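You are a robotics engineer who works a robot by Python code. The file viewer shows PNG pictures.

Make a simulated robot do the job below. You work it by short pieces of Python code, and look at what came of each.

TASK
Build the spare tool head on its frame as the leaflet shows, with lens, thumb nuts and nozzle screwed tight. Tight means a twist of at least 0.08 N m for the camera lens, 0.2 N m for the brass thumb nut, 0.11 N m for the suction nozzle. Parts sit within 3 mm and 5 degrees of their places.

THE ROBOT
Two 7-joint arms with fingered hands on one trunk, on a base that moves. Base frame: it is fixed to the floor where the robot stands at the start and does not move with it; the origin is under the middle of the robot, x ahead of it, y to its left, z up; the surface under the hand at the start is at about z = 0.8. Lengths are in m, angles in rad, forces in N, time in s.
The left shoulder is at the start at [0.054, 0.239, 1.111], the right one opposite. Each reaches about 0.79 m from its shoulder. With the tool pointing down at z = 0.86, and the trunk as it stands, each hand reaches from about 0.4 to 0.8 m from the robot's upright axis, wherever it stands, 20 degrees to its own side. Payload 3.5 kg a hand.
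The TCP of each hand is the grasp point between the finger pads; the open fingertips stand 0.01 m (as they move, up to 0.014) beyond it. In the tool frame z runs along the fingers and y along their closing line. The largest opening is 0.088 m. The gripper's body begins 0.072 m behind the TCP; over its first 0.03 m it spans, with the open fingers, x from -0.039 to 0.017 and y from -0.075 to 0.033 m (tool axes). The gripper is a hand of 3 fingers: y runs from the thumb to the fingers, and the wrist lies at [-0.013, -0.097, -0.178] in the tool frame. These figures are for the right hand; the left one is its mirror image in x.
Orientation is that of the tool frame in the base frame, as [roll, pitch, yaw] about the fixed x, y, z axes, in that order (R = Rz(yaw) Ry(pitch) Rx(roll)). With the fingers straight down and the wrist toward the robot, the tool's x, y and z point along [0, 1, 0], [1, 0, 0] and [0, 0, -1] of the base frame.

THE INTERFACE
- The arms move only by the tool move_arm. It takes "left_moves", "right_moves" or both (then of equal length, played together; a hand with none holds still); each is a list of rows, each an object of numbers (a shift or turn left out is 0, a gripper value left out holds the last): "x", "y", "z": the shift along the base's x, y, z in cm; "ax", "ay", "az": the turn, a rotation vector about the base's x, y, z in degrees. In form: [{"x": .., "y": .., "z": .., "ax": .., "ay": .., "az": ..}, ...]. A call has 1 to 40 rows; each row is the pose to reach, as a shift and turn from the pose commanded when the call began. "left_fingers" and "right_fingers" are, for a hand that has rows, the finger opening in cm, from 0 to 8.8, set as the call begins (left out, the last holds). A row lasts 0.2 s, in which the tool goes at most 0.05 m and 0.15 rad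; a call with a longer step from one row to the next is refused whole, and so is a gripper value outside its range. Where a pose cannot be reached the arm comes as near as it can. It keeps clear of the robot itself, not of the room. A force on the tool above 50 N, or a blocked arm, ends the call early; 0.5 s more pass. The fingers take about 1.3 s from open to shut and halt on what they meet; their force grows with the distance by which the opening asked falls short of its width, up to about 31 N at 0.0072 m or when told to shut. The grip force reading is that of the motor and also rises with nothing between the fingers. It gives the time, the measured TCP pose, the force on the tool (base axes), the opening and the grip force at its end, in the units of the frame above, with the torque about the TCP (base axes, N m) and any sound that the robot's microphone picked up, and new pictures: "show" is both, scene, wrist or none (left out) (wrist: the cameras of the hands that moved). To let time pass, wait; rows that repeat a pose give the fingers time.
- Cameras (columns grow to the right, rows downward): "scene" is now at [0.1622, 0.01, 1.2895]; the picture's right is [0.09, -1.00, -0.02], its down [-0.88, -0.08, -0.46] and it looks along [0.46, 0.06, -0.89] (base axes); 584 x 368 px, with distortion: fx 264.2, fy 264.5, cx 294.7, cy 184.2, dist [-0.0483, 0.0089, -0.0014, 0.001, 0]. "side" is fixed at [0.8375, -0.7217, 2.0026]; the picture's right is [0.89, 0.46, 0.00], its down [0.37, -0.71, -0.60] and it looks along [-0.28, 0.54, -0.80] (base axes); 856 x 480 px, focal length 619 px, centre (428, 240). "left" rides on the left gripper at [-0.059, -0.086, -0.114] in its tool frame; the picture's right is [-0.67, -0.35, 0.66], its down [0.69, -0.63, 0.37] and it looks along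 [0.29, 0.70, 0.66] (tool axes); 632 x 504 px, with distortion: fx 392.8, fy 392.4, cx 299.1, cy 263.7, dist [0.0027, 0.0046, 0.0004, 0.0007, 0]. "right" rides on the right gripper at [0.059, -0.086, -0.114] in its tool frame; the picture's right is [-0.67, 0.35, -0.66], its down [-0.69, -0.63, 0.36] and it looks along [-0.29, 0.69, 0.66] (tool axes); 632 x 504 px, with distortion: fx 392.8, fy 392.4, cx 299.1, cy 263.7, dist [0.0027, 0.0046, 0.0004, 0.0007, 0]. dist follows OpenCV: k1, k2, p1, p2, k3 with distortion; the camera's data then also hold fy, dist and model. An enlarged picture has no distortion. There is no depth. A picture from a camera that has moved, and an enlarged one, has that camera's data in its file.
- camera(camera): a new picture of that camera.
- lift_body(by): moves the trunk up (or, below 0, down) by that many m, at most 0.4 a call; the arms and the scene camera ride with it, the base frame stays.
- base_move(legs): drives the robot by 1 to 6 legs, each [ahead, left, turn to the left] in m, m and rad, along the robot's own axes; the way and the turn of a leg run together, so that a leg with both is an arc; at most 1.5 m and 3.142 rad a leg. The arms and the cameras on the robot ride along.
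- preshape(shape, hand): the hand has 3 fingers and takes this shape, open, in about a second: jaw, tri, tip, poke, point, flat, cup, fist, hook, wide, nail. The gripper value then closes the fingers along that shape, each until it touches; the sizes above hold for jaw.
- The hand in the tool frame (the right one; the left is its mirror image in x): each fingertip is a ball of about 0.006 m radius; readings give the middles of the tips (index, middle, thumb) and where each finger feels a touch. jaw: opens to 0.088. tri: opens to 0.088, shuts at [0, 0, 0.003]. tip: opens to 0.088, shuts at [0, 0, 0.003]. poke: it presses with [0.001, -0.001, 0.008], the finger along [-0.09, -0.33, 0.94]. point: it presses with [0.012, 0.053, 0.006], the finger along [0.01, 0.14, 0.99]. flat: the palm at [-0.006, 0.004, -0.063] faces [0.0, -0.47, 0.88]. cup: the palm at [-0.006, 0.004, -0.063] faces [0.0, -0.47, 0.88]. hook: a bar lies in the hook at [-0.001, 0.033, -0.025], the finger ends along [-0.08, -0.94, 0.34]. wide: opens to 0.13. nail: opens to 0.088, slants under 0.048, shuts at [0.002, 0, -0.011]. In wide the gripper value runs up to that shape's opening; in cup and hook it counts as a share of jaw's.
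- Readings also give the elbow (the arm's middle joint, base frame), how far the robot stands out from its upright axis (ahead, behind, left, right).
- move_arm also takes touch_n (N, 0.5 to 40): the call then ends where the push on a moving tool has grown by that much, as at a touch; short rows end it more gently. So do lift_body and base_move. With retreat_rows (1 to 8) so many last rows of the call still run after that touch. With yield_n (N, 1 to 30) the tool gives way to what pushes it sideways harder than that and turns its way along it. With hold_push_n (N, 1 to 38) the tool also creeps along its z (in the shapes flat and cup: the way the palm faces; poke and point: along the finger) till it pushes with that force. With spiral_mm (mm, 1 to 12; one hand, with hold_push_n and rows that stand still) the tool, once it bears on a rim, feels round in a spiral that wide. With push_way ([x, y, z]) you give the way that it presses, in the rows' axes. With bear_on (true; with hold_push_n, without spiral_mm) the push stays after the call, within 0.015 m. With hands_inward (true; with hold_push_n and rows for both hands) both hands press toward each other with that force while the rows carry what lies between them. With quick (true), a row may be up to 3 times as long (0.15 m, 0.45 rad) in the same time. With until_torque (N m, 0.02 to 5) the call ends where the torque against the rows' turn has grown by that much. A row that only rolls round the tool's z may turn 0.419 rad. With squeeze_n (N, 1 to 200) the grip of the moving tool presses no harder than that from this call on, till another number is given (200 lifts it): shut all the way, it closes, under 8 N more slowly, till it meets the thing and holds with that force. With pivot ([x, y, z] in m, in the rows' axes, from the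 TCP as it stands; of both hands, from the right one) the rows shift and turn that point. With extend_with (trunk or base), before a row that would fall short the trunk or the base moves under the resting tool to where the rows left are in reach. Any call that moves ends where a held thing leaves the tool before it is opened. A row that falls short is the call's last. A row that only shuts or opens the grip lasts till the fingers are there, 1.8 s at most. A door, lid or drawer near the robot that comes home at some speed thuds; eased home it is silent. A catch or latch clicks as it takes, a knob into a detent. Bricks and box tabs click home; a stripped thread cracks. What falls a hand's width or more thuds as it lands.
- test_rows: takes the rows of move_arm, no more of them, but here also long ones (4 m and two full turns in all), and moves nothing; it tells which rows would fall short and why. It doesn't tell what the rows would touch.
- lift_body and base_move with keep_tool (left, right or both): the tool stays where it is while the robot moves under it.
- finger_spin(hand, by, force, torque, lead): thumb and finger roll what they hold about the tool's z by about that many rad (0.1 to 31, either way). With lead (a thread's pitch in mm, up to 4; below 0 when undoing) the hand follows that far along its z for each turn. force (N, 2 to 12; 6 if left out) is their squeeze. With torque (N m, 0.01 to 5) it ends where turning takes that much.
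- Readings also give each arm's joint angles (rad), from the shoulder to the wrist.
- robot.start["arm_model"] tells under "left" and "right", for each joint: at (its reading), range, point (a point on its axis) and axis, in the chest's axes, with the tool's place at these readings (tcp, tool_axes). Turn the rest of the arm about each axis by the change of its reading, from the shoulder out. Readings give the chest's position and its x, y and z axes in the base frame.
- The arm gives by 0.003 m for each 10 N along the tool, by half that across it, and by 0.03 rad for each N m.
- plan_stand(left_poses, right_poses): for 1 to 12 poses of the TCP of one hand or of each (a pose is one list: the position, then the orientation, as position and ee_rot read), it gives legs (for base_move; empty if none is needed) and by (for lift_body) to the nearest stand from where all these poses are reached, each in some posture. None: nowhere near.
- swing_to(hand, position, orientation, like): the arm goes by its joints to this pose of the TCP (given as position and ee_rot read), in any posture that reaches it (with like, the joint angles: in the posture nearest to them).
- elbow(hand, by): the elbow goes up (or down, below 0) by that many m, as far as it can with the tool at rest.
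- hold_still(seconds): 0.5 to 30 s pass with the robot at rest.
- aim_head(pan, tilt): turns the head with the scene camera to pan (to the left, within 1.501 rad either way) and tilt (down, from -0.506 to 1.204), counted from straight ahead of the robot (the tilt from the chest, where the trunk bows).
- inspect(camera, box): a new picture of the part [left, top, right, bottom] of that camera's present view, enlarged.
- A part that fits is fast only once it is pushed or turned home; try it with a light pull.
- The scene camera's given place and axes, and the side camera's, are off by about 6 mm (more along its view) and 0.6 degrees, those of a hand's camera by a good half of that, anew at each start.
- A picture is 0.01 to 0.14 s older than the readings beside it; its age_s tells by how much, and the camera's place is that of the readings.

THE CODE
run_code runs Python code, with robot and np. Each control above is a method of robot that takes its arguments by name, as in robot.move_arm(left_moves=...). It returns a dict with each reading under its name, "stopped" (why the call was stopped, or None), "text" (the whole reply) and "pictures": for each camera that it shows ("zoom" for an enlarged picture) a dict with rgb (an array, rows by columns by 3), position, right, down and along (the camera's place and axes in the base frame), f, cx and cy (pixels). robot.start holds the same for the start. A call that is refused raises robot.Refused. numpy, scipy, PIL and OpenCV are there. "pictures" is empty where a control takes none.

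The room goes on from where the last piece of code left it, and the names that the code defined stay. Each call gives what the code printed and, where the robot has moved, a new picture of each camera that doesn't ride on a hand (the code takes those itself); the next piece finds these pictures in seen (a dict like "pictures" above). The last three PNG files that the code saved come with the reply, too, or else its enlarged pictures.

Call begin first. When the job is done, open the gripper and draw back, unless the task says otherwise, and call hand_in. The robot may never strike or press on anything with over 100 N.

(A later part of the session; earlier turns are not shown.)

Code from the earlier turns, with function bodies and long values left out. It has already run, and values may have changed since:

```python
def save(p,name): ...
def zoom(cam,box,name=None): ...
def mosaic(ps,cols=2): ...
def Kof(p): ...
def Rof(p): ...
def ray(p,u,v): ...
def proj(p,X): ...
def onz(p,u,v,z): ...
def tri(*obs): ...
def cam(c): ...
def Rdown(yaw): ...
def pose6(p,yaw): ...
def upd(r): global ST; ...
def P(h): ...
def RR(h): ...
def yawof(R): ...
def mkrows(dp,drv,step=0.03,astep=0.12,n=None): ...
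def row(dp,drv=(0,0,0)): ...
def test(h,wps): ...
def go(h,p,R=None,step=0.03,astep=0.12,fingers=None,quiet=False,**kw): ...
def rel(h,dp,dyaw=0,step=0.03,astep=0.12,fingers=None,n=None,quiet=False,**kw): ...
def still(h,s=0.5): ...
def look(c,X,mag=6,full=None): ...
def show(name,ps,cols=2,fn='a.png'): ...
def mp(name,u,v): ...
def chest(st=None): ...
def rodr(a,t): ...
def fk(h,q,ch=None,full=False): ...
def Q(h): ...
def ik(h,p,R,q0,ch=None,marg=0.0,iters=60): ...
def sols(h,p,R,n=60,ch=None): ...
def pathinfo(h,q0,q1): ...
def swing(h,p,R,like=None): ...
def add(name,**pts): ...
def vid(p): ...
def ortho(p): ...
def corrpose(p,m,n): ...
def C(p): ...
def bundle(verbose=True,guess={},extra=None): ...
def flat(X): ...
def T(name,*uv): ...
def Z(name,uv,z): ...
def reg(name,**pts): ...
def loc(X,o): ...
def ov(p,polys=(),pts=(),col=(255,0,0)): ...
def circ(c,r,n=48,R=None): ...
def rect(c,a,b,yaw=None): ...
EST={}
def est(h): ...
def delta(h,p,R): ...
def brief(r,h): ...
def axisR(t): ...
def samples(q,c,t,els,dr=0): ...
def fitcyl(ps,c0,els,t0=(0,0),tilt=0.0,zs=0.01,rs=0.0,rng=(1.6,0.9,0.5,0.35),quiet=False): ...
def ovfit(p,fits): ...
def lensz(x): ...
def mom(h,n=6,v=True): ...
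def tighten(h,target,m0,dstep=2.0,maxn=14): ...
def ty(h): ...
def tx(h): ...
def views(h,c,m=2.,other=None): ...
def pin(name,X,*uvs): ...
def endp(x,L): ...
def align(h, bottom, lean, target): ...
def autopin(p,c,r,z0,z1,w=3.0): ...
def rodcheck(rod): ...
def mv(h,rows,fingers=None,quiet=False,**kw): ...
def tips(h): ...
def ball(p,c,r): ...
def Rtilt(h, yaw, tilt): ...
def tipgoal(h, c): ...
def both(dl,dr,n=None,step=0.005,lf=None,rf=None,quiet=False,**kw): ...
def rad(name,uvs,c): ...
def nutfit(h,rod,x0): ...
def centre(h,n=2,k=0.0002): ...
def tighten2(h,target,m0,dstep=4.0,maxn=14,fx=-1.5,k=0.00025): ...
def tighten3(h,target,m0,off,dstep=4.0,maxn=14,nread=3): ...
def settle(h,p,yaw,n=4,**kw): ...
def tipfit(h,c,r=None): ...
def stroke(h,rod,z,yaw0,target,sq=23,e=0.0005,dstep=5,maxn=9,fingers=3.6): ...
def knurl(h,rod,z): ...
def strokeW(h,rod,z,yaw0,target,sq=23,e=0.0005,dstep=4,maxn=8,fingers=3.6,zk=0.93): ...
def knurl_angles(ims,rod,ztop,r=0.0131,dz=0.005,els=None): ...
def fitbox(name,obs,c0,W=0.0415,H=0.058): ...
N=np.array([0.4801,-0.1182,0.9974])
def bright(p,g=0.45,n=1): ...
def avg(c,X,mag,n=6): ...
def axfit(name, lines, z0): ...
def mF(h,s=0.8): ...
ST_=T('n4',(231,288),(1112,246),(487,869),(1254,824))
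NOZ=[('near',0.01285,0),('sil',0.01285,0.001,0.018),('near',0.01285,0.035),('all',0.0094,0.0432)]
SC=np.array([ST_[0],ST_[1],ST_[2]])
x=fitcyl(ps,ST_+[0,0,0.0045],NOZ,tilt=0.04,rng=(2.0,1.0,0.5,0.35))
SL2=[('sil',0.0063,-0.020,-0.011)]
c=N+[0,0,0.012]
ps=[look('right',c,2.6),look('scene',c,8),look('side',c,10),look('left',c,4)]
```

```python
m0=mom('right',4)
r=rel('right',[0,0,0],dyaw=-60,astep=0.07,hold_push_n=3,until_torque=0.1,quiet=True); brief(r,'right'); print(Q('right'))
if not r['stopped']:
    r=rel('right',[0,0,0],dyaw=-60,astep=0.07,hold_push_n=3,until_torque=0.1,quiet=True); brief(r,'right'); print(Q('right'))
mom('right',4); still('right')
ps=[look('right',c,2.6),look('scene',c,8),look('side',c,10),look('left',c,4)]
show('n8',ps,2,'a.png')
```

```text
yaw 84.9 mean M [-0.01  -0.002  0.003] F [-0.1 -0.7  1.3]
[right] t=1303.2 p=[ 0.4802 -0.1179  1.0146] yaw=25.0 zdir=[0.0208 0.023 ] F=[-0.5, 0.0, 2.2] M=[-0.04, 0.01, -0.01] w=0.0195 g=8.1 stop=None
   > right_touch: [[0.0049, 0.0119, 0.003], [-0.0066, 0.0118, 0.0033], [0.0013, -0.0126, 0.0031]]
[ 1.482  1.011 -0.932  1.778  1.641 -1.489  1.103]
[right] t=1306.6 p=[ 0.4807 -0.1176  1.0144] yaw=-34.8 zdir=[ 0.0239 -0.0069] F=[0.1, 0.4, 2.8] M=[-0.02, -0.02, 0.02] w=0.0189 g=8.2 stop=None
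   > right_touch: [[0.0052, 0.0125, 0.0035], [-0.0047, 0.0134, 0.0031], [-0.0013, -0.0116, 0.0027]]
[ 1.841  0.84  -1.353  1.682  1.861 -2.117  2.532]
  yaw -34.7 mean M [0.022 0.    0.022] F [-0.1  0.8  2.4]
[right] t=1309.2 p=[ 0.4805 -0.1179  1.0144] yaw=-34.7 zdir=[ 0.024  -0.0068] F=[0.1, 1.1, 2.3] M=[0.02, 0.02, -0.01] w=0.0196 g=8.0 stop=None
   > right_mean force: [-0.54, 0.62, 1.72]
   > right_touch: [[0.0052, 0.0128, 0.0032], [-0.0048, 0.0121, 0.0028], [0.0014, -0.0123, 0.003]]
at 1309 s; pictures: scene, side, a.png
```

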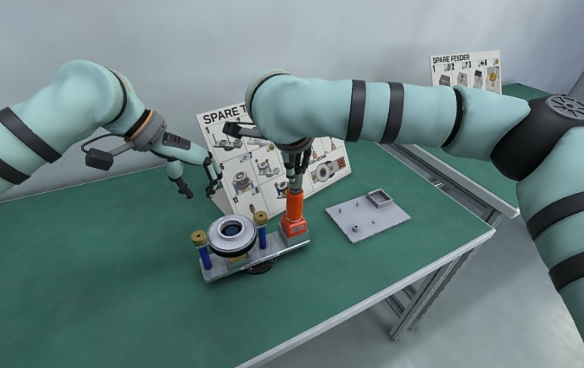

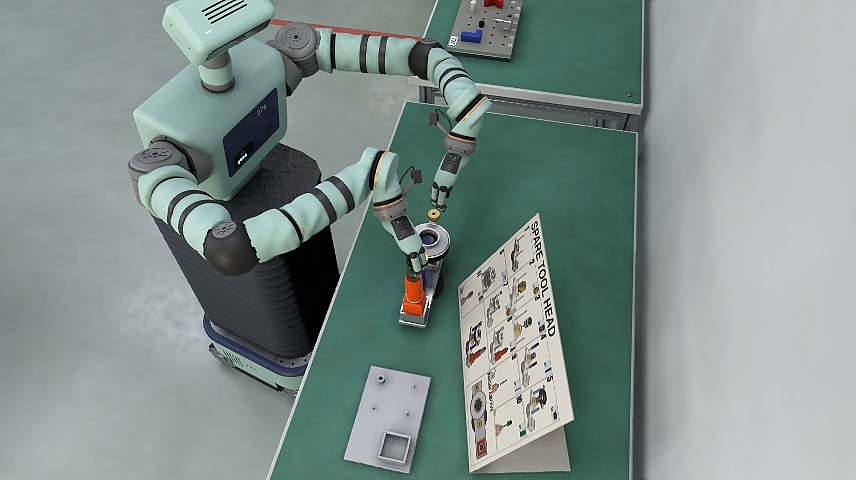

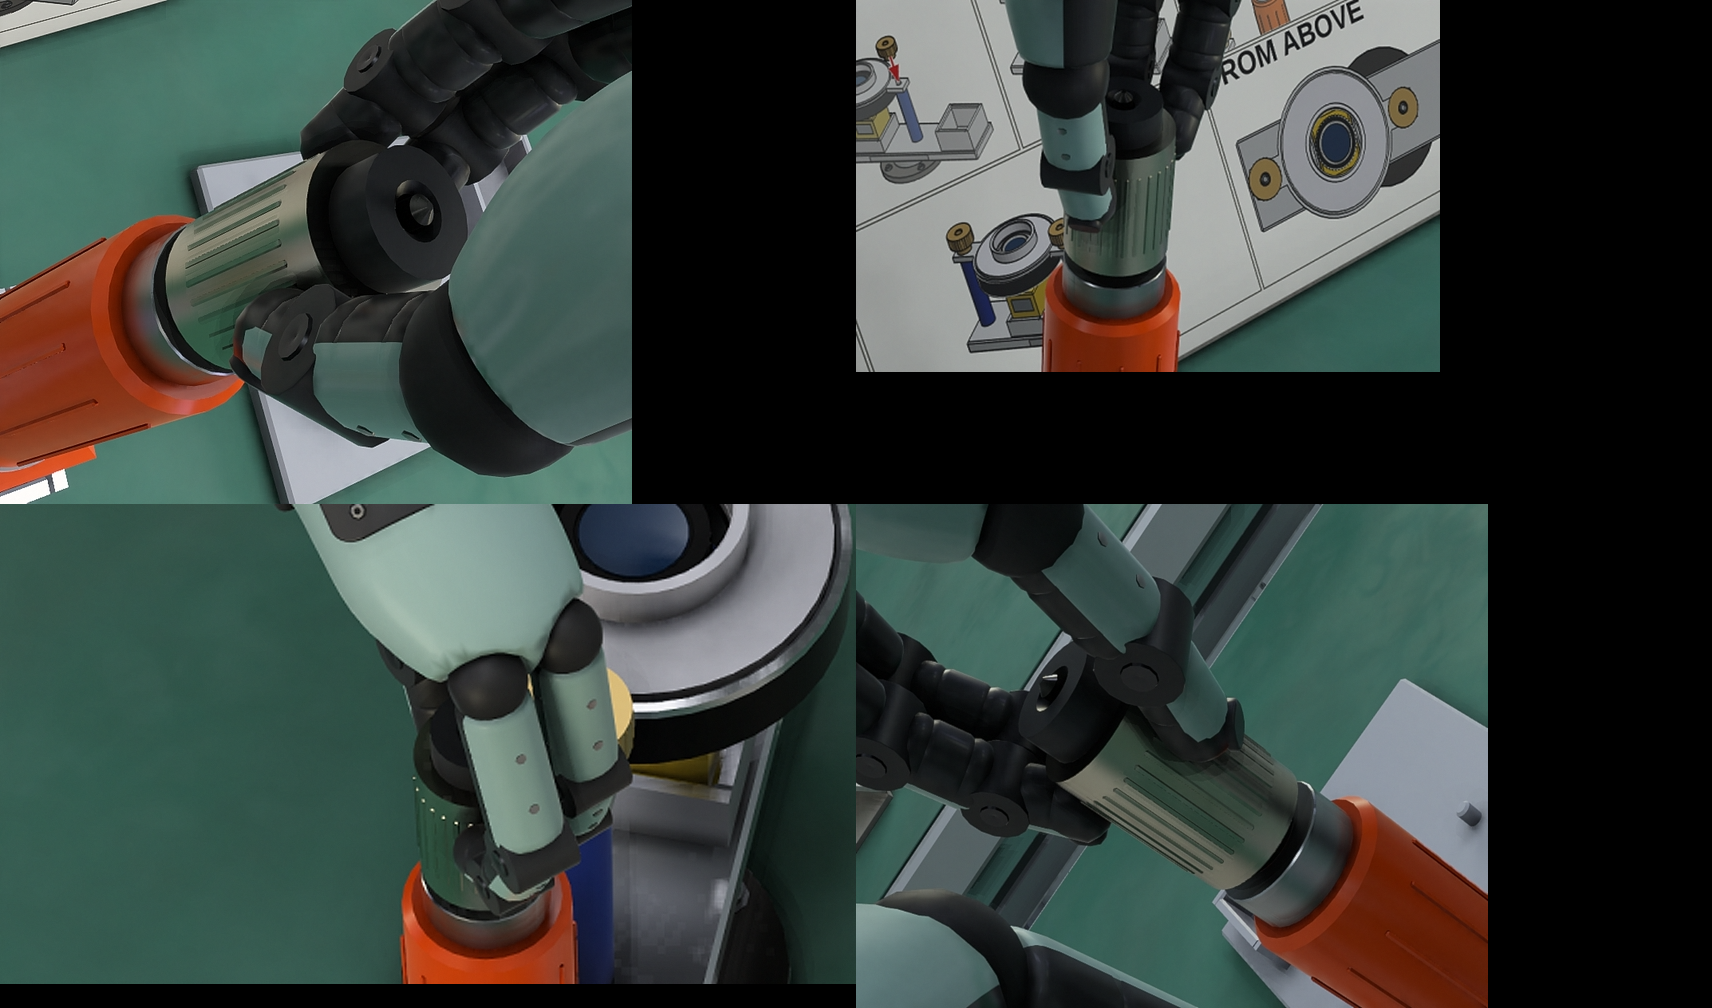

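```python
r=robot.move_arm(right_moves=[{}]*12,right_fingers=4.2); upd(r); brief(r,'right')
EST.pop('right',None)
rel('right',[0,0,0.05],step=0.01)
go('right',[0.4803,-0.1183,1.075],30)
r=robot.preshape(shape='tip',hand='right'); upd(r); EST.pop('right',None)
settle('right',[0.4803,-0.1183,1.06],30,n=2,fingers=3.8)
ps=[look('right',c,3),look('scene',c,8),look('side',c,10),look('left',c,4)]
show('n9',ps,2,'b.png')
NT=N+[0,0,0.0352]
x=fitcyl(ps,NT,[('all',0.0094,0),('near',0.01285,-0.0082),('sil',0.01285,-0.012,-0.04)],rng=(2.0,1,0.5,0.35))
NT=x[:3]
go('right',[NT[0],NT[1],1.0205],30,step=0.004,touch_n=2.5)
ps=[look('right',c,2.6),look('scene',c,8),look('side',c,10),look('left',c,4)]
show('n10',ps,2,'a.png')
```

```text
[right] t=1313.3 p=[ 0.4808 -0.1186  1.0138] yaw=-34.7 zdir=[ 0.024  -0.0068] F=[-0.5, -0.1, -0.2] M=[0.0, 0.01, 0.01] w=0.0396 g=0.0 stop=None
   > right_mean force: [0.01, 0.16, 0.3]
[right] t=1314.7 p=[ 0.4809 -0.1178  1.0637] yaw=-34.7 zdir=[ 0.0226 -0.0035] F=[-0.3, 0.6, 0.3] M=[-0.02, 0.01, -0.01] w=0.0396 g=0.1 stop=None
[right] t=1317.1 p=[ 0.4811 -0.1187  1.0749] yaw=30.0 zdir=[ 0.0099 -0.    ] F=[-0.2, 0.0, -0.2] M=[-0.01, -0.01, 0.01] w=0.0396 g=0.0 stop=None
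fit [ 0.4802 -0.1176  1.033 ] lean deg [-0. -0.] dr mm 0.00 inliers 154 / 195
[right] t=1324.2 p=[ 0.4792 -0.1186  1.0209] yaw=30.2 zdir=[-0.0025  0.0032] F=[0.5, 0.2, 0.2] M=[0.01, 0.0, 0.02] w=0.0377 g=0.2 stop=None
at 1324 s; pictures: scene, side, b.png, a.png
```

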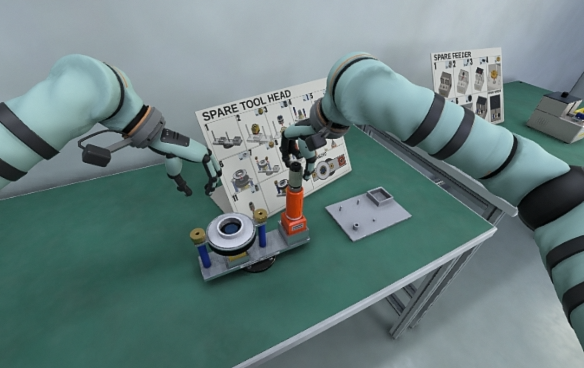

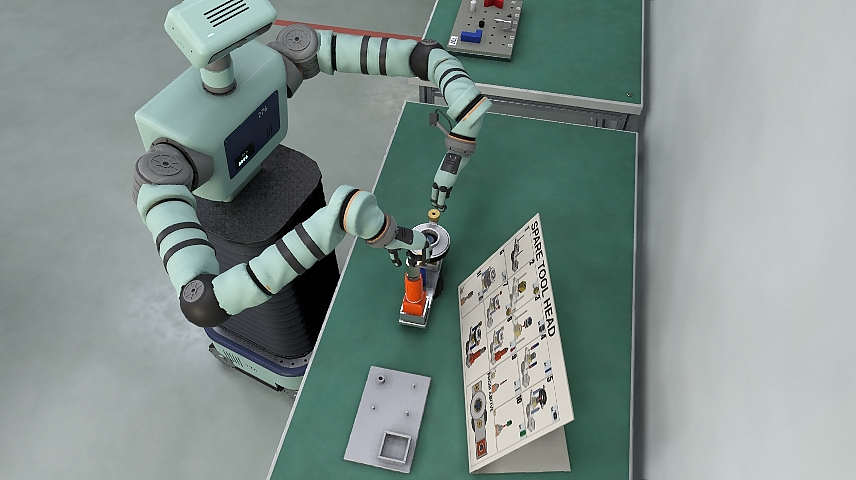

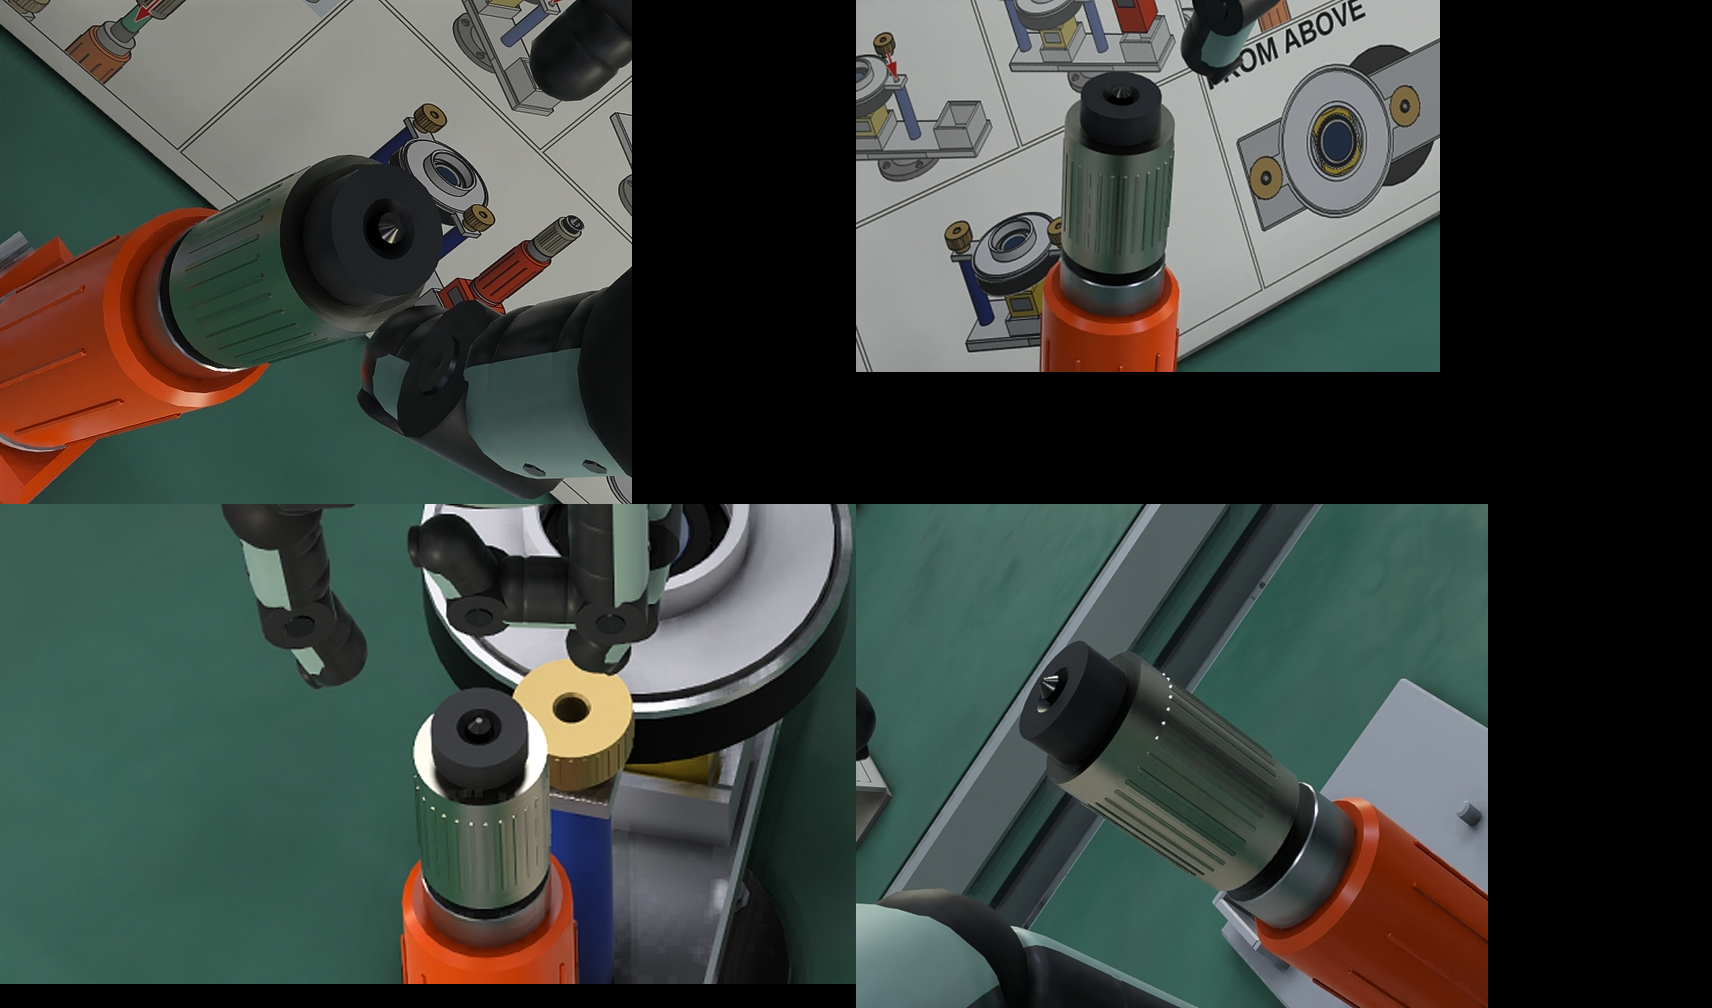

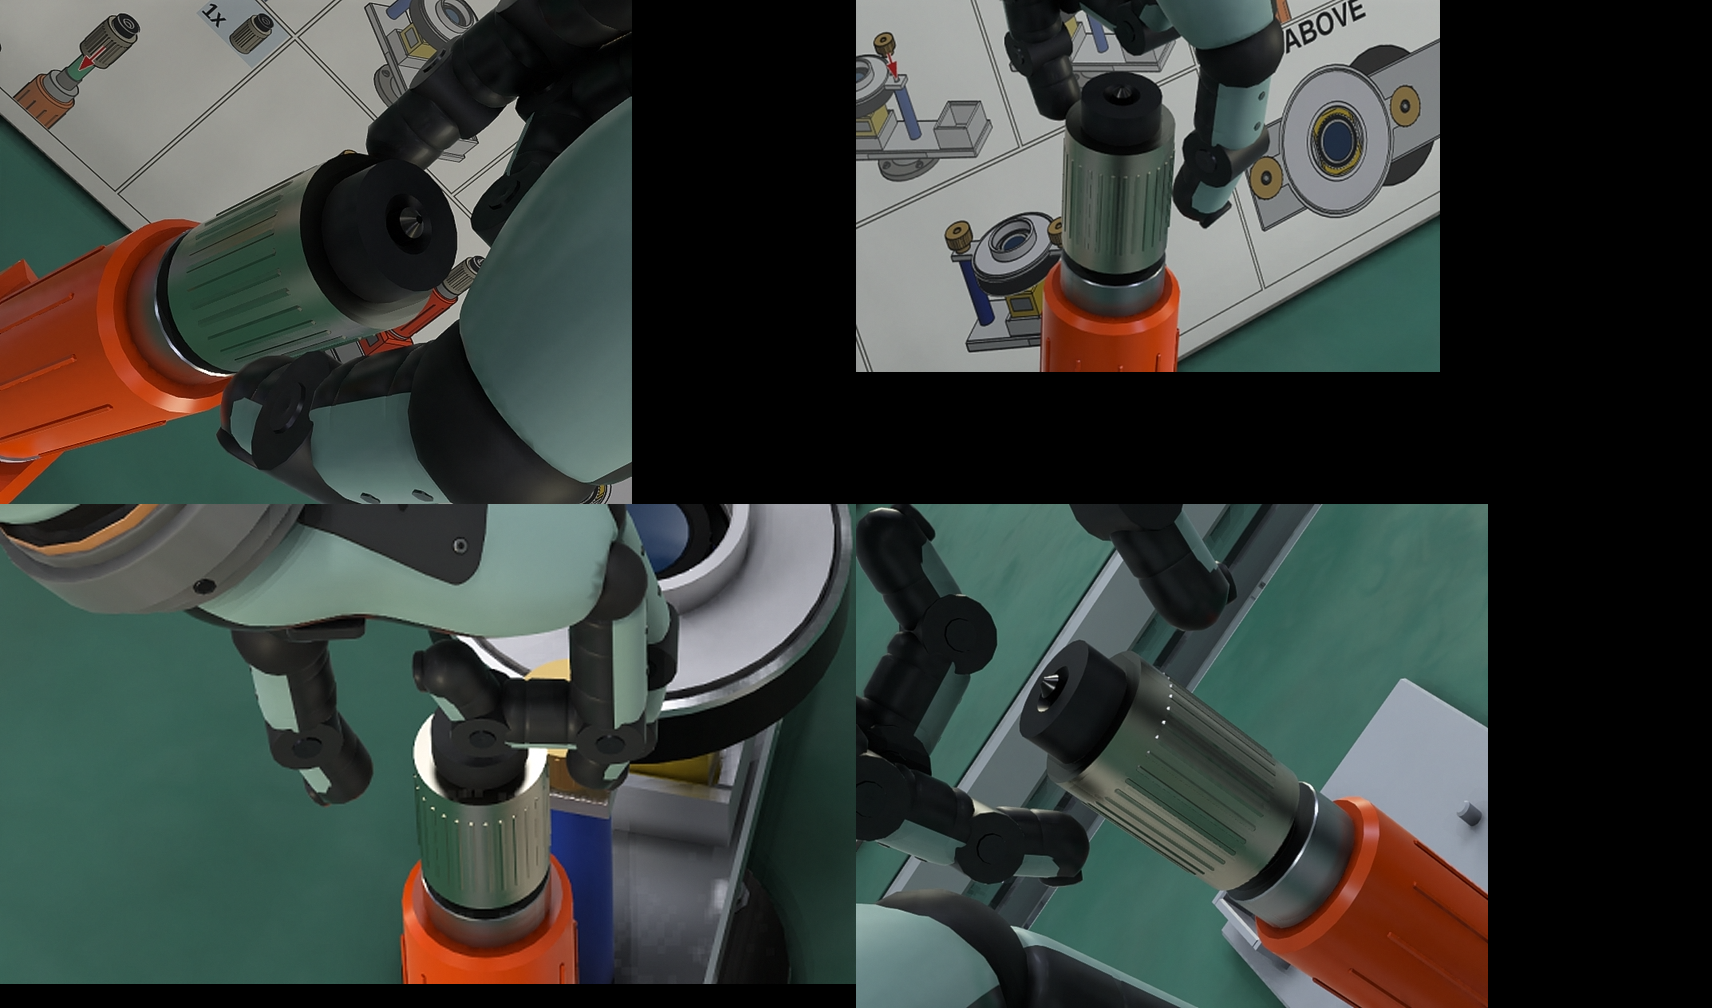

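```python
rel('right',0.0016*ty('right'),quiet=True); rel('right',[0,0,0.002],quiet=True); rel('right',[0,0,-0.002])
r=robot.finger_spin(hand='right',by=8,force=5,torque=0.07,lead=1.0); upd(r); EST.pop('right',None); brief(r,'right')
print([l for l in r['text'].split('\n') if not l.startswith(('left_','right_','chest','stands','trunk','robot x','head'))])
ps=[look('right',c,2.6),look('scene',c,8),look('side',c,10),look('left',c,4)]
show('n10',ps,2,'a.png')
```

```text
[right] t=1325.5 p=[ 0.4807 -0.1175  1.0195] yaw=30.2 zdir=[-0.0025  0.0032] F=[-0.2, -0.7, 0.5] M=[0.0, -0.02, -0.01] w=0.0377 g=0.1 stop=None
[right] t=1354.4 p=[ 0.4821 -0.1166  1.0187] yaw=30.2 zdir=[-0.0025  0.0032] F=[0.5, 0.4, -0.6] M=[0.01, -0.01, 0.0] w=0.0275 g=0.1 stop=None
   > right_mean force: [-0.38, -0.04, 0.08]
   > fingers rolled: 7.976
   > strokes: 13
['t: 1354.4', 'fingers rolled: 7.976', 'strokes: 13']
at 1354 s; pictures: scene, side, a.png
```

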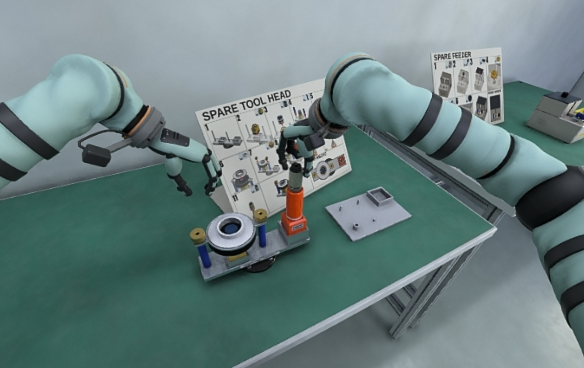

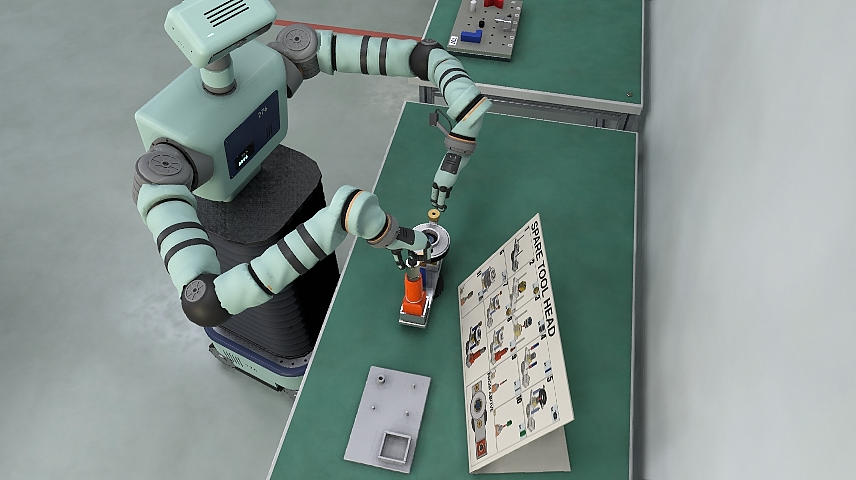

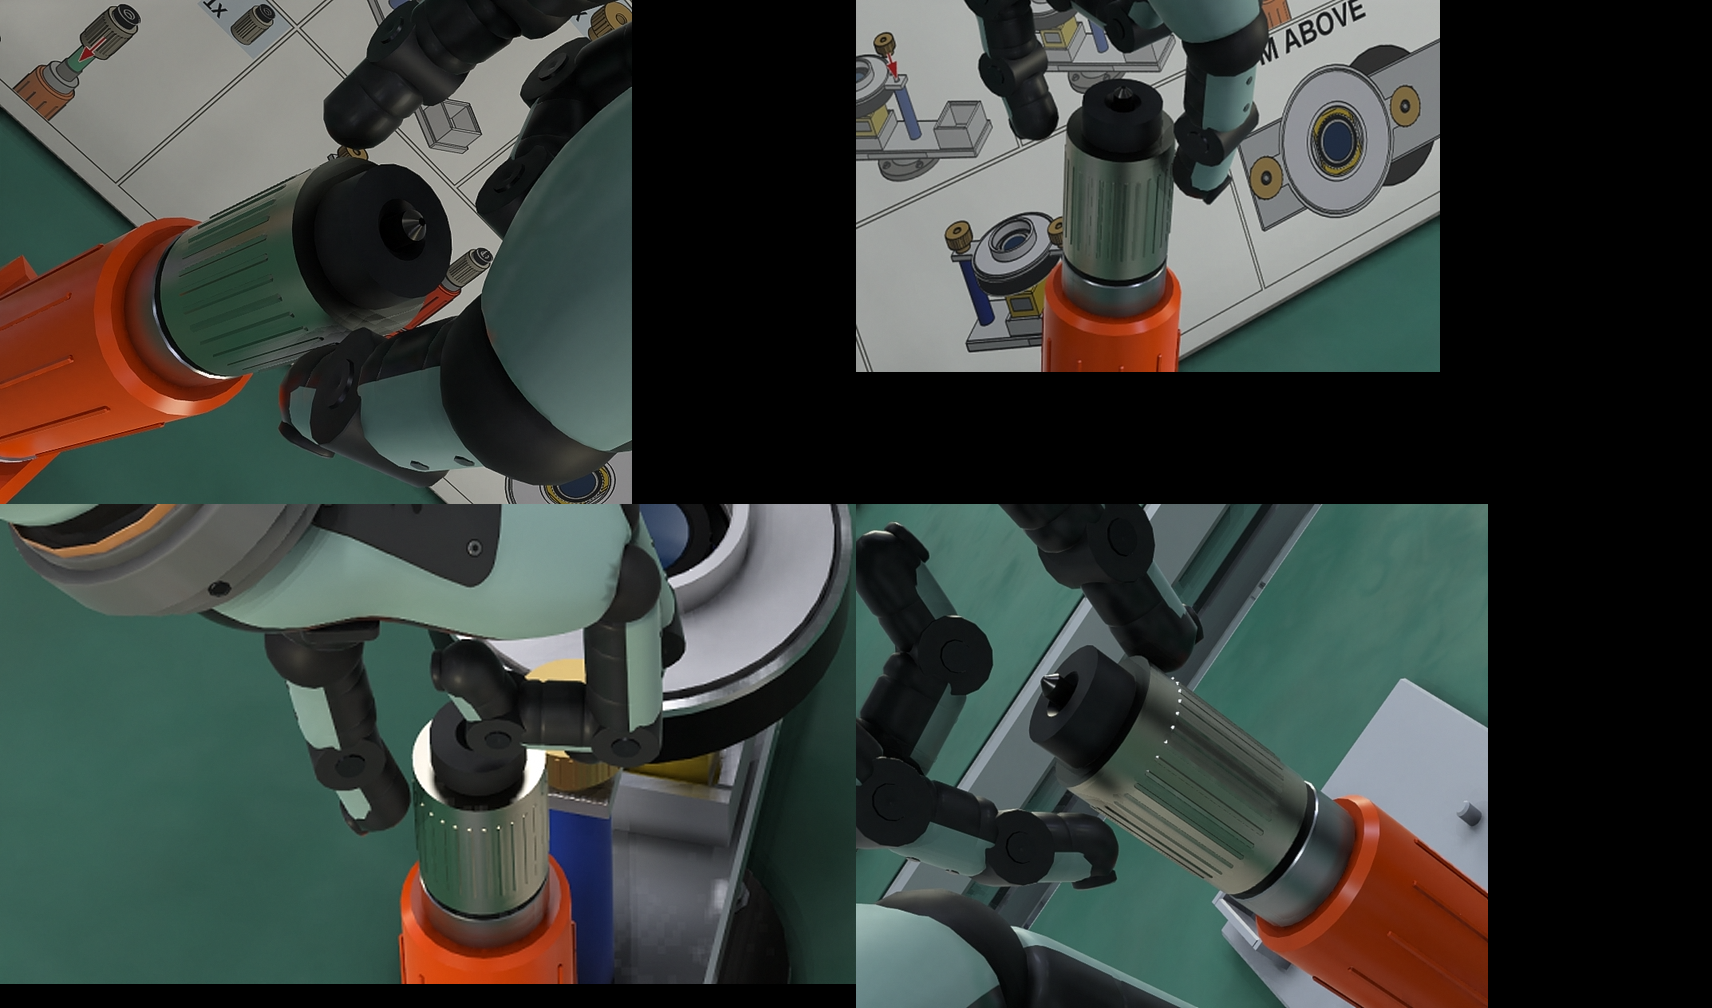

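```python
r=robot.finger_spin(hand='right',by=10,force=5,torque=0.07,lead=1.5); upd(r); EST.pop('right',None); brief(r,'right')
print([l for l in r['text'].split('\n') if not l.startswith(('left_','right_','chest','stands','trunk','robot x','head'))])
ps=[look('right',c,2.6),look('scene',c,8),look('side',c,10),look('left',c,4)]
show('n10',ps,2,'a.png')
```

```text
[right] t=1390.8 p=[ 0.4804 -0.1175  1.018 ] yaw=30.2 zdir=[-0.0025  0.0032] F=[-0.4, -1.5, -0.2] M=[0.03, 0.01, -0.01] w=0.0257 g=0.1 stop=None
   > right_mean force: [-0.56, -0.57, -0.07]
   > fingers rolled: 9.948
   > strokes: 17
['t: 1390.8', 'fingers rolled: 9.948', 'strokes: 17']
at 1391 s; pictures: scene, side, a.png
```

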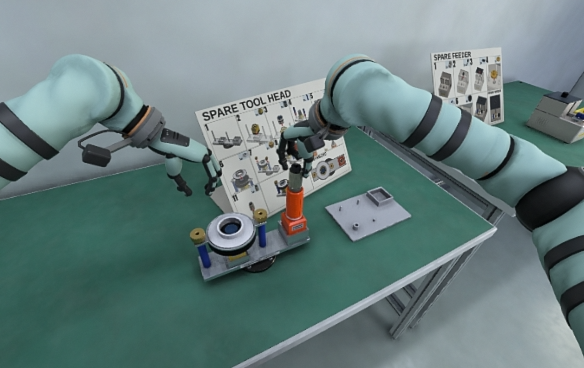

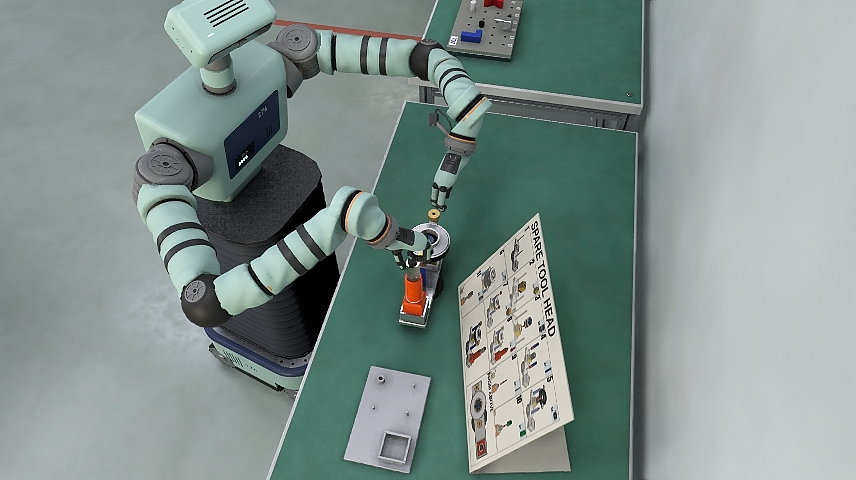

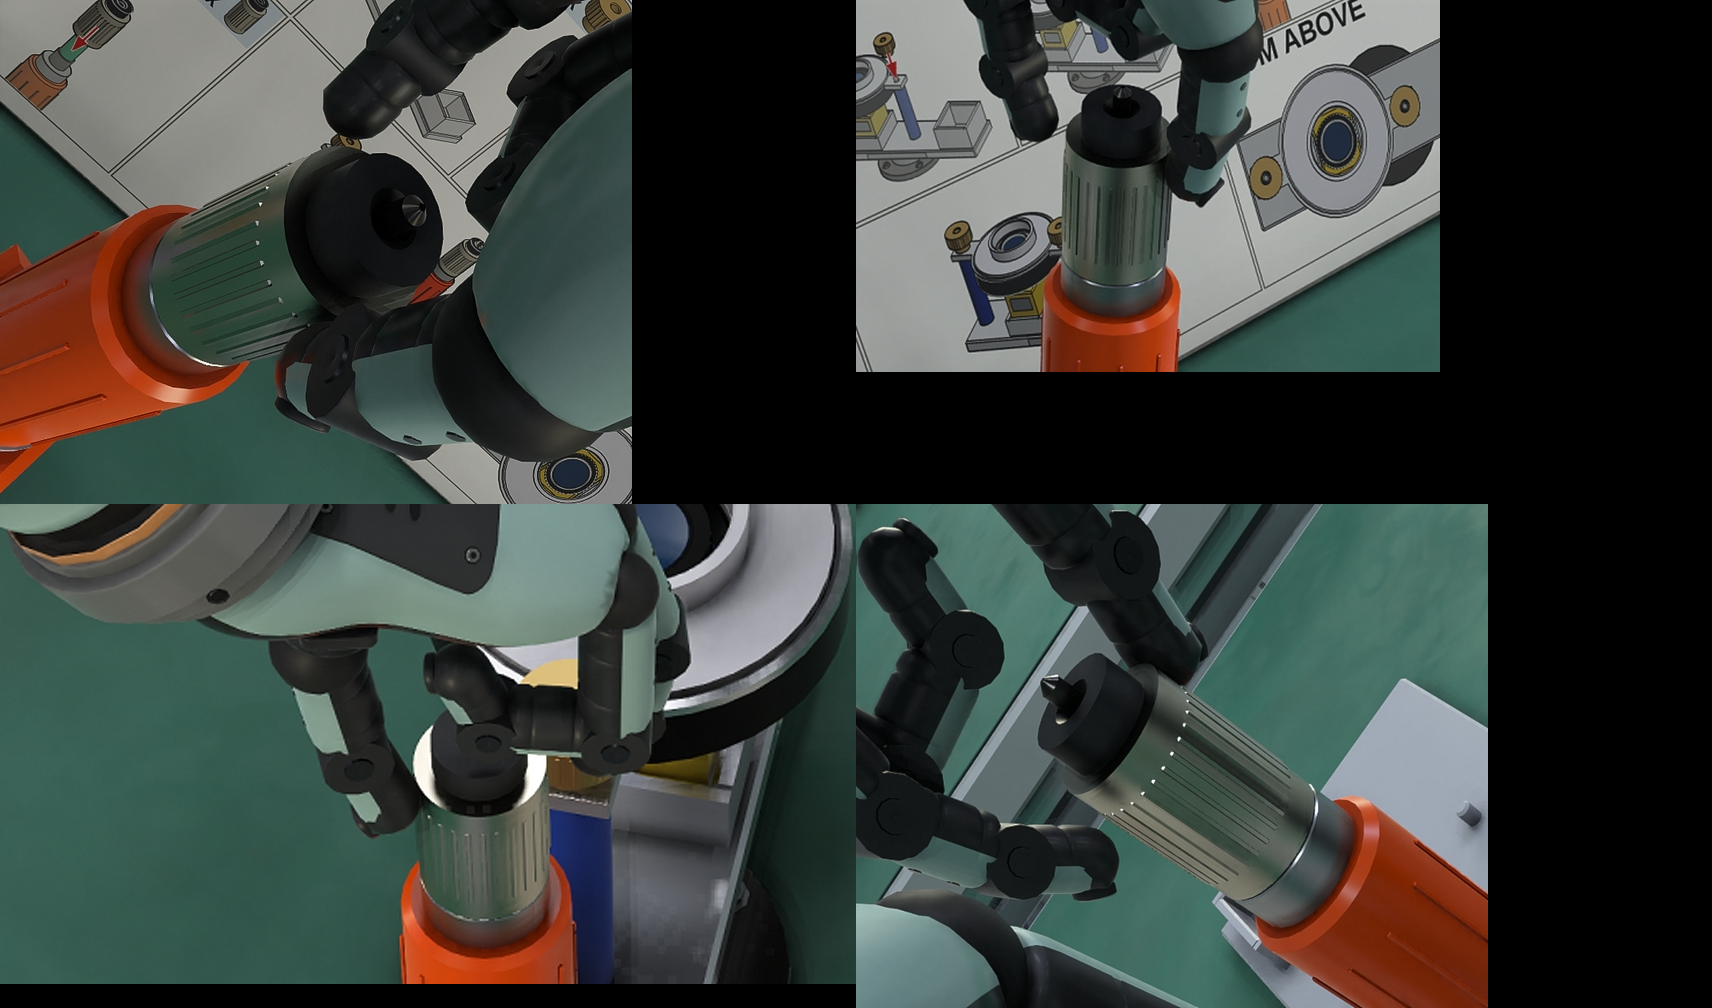

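```python
r=robot.finger_spin(hand='right',by=3,force=6,torque=0.06,lead=0.5); upd(r); EST.pop('right',None); brief(r,'right')
print([l for l in r['text'].split('\n') if not l.startswith(('left_','right_','chest','stands','trunk','robot x','head'))])
ps=[look('right',c,2.6),look('scene',c,8),look('side',c,10),look('left',c,4)]
show('n10',ps,2,'a.png')
```

```text
[right] t=1403.6 p=[ 0.4808 -0.1172  1.0177] yaw=30.2 zdir=[-0.0025  0.0032] F=[-0.3, 0.3, -0.1] M=[0.02, 0.0, -0.03] w=0.0333 g=0.1 stop=the twist at the wrist rose to the torque asked for
   > right_mean force: [-0.32, -0.53, 0.06]
   > fingers rolled: 2.688
   > strokes: 5
   > stopped: the twist at the wrist rose to the torque asked for
['t: 1403.6', 'fingers rolled: 2.688', 'strokes: 5', 'stopped: the twist at the wrist rose to the torque asked for']
at 1404 s; pictures: scene, side, a.png
```

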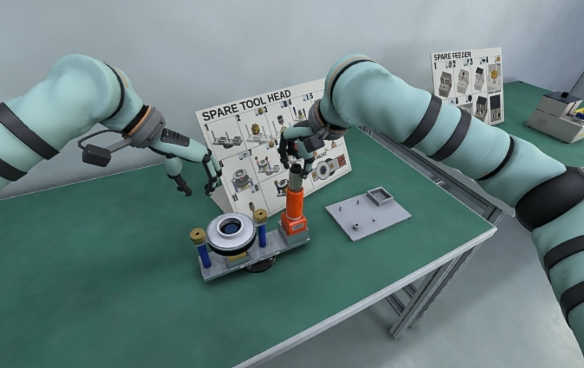

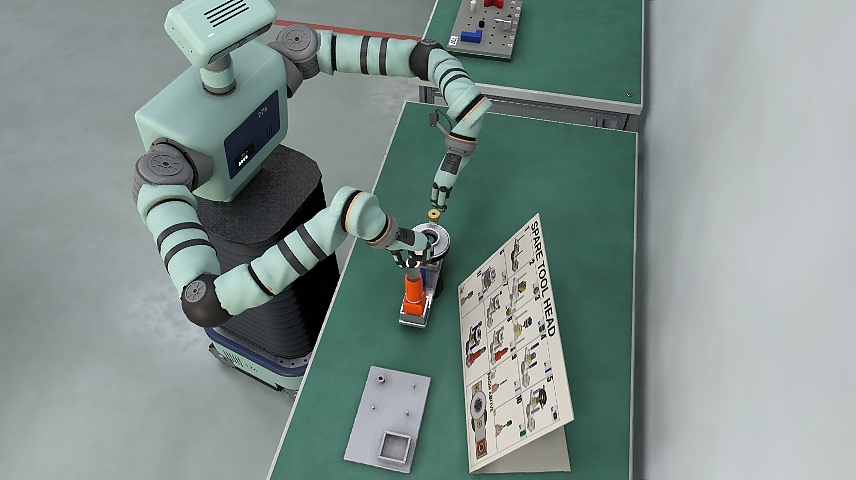

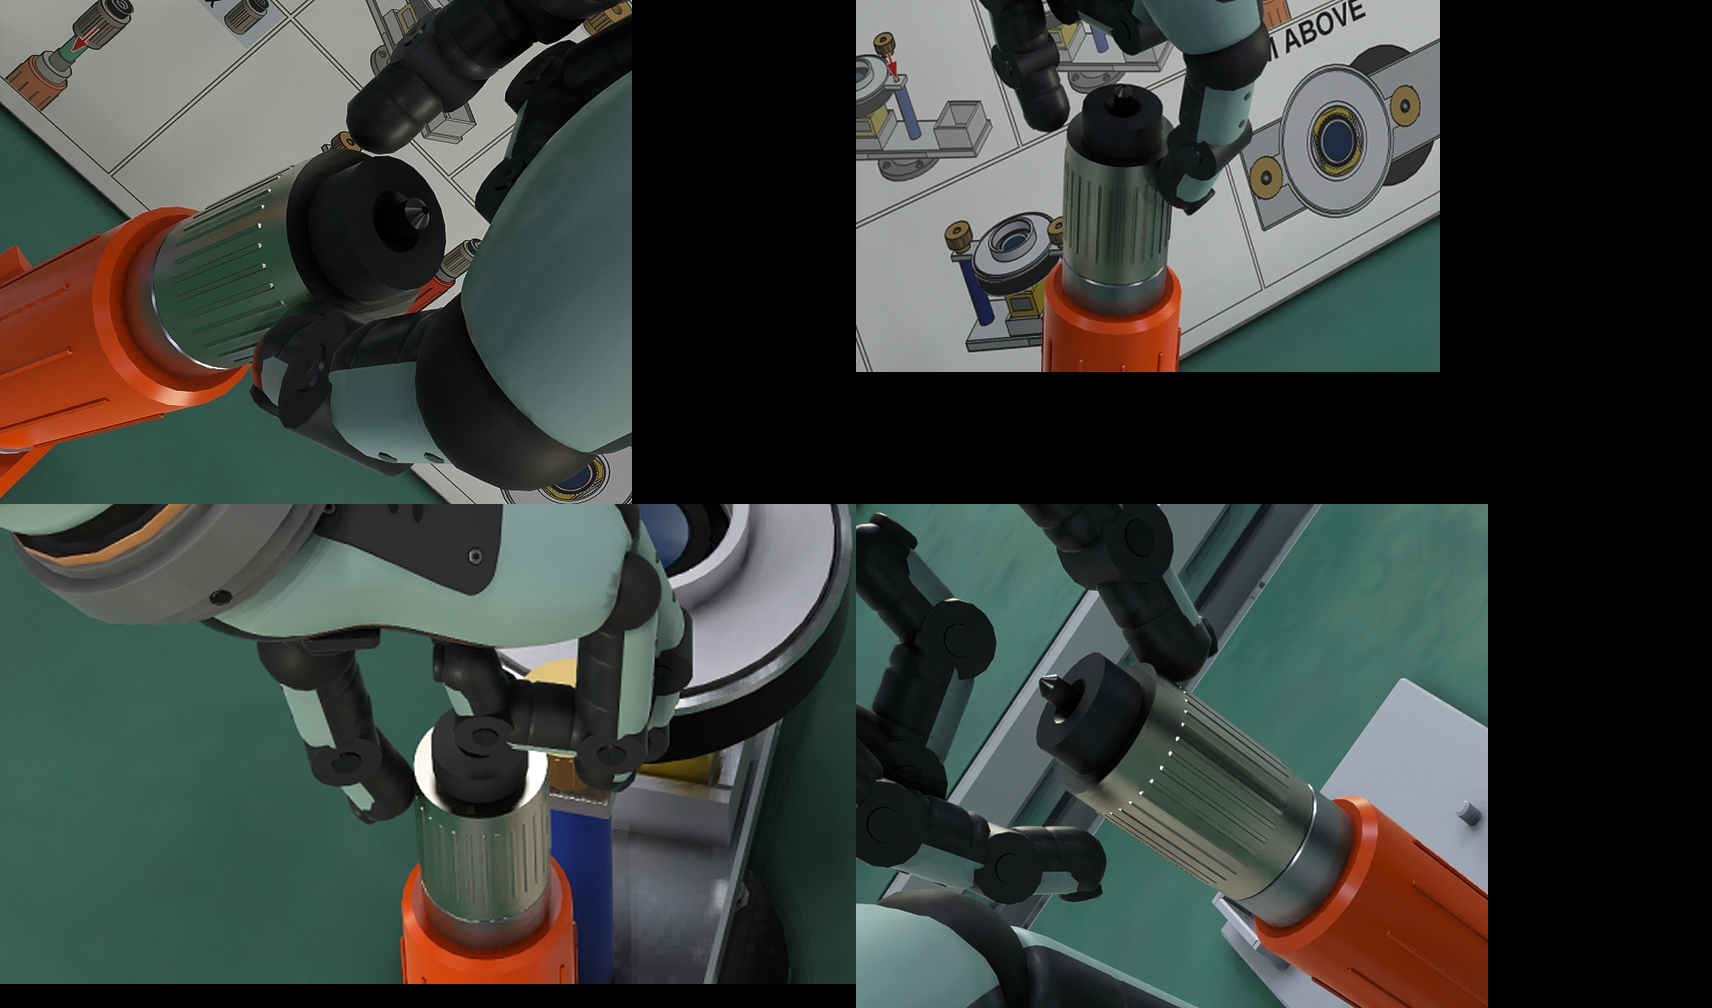

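```python
r=robot.move_arm(right_moves=[{}]*8,right_fingers=4.0); upd(r); EST.pop('right',None)
rel('right',[0,0,0.05],step=0.008)
r=robot.preshape(shape='tri',hand='right'); upd(r); EST.pop('right',None)
go('right',[0.4803,-0.1181,1.065],70,fingers=3.8)
settle('right',[0.4803,-0.1181,1.05],70,n=2)
ps=[look('right',c,3),look('scene',c,8),look('side',c,10),look('left',c,4)]
x=fitcyl(ps,N+[0,0,0.032],[('all',0.0094,0),('near',0.01285,-0.0082),('sil',0.01285,-0.012,-0.04)],rng=(2.0,1,0.5,0.35))
NT=x[:3]
go('right',[NT[0],NT[1],1.011],70,step=0.004,touch_n=2.5)
m0=mom('right',6)
ps=[look('right',c,2.6),look('scene',c,8),look('side',c,10),look('left',c,4)]
xw=fitcyl(ps[:1],NT,[('all',0.0094,0),('near',0.01285,-0.0082),('sil',0.01285,-0.012,-0.035)],zs=0.0003)
print('tool offs',RR('right').inv().apply(xw[:3]-P('right'))*1000)
show('n11',ps,2,'a.png')
```

```text
[right] t=1407.3 p=[ 0.4804 -0.117   1.0647] yaw=30.2 zdir=[-0.0025  0.0032] F=[0.5, 0.6, 0.2] M=[0.04, 0.0, 0.01] w=0.0395 g=0.0 stop=None
[right] t=1410.0 p=[ 0.4809 -0.1179  1.067 ] yaw=70.3 zdir=[0.0075 0.0032] F=[-0.3, -0.7, -0.8] M=[-0.01, -0.04, 0.0] w=0.039 g=0.0 stop=None
fit [ 0.4803 -0.1181  1.0293] lean deg [-0. -0.] dr mm 0.00 inliers 148 / 185
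[right] t=1415.6 p=[ 0.4793 -0.1176  1.0106] yaw=70.0 zdir=[-0.0004  0.0018] F=[-0.1, -0.1, -0.4] M=[0.01, -0.03, 0.01] w=0.0383 g=0.1 stop=None
  yaw 69.9 mean M [-0.007 -0.005 -0.007] F [ 0.3 -0.   0.1]
fit [ 0.4802 -0.1188  1.0299] lean deg [ 0. -0.] dr mm 0.00 inliers 48 / 55
tool offs [ -1.1009  -0.8065 -19.2131]
at 1419 s; pictures: scene, side, a.png
```

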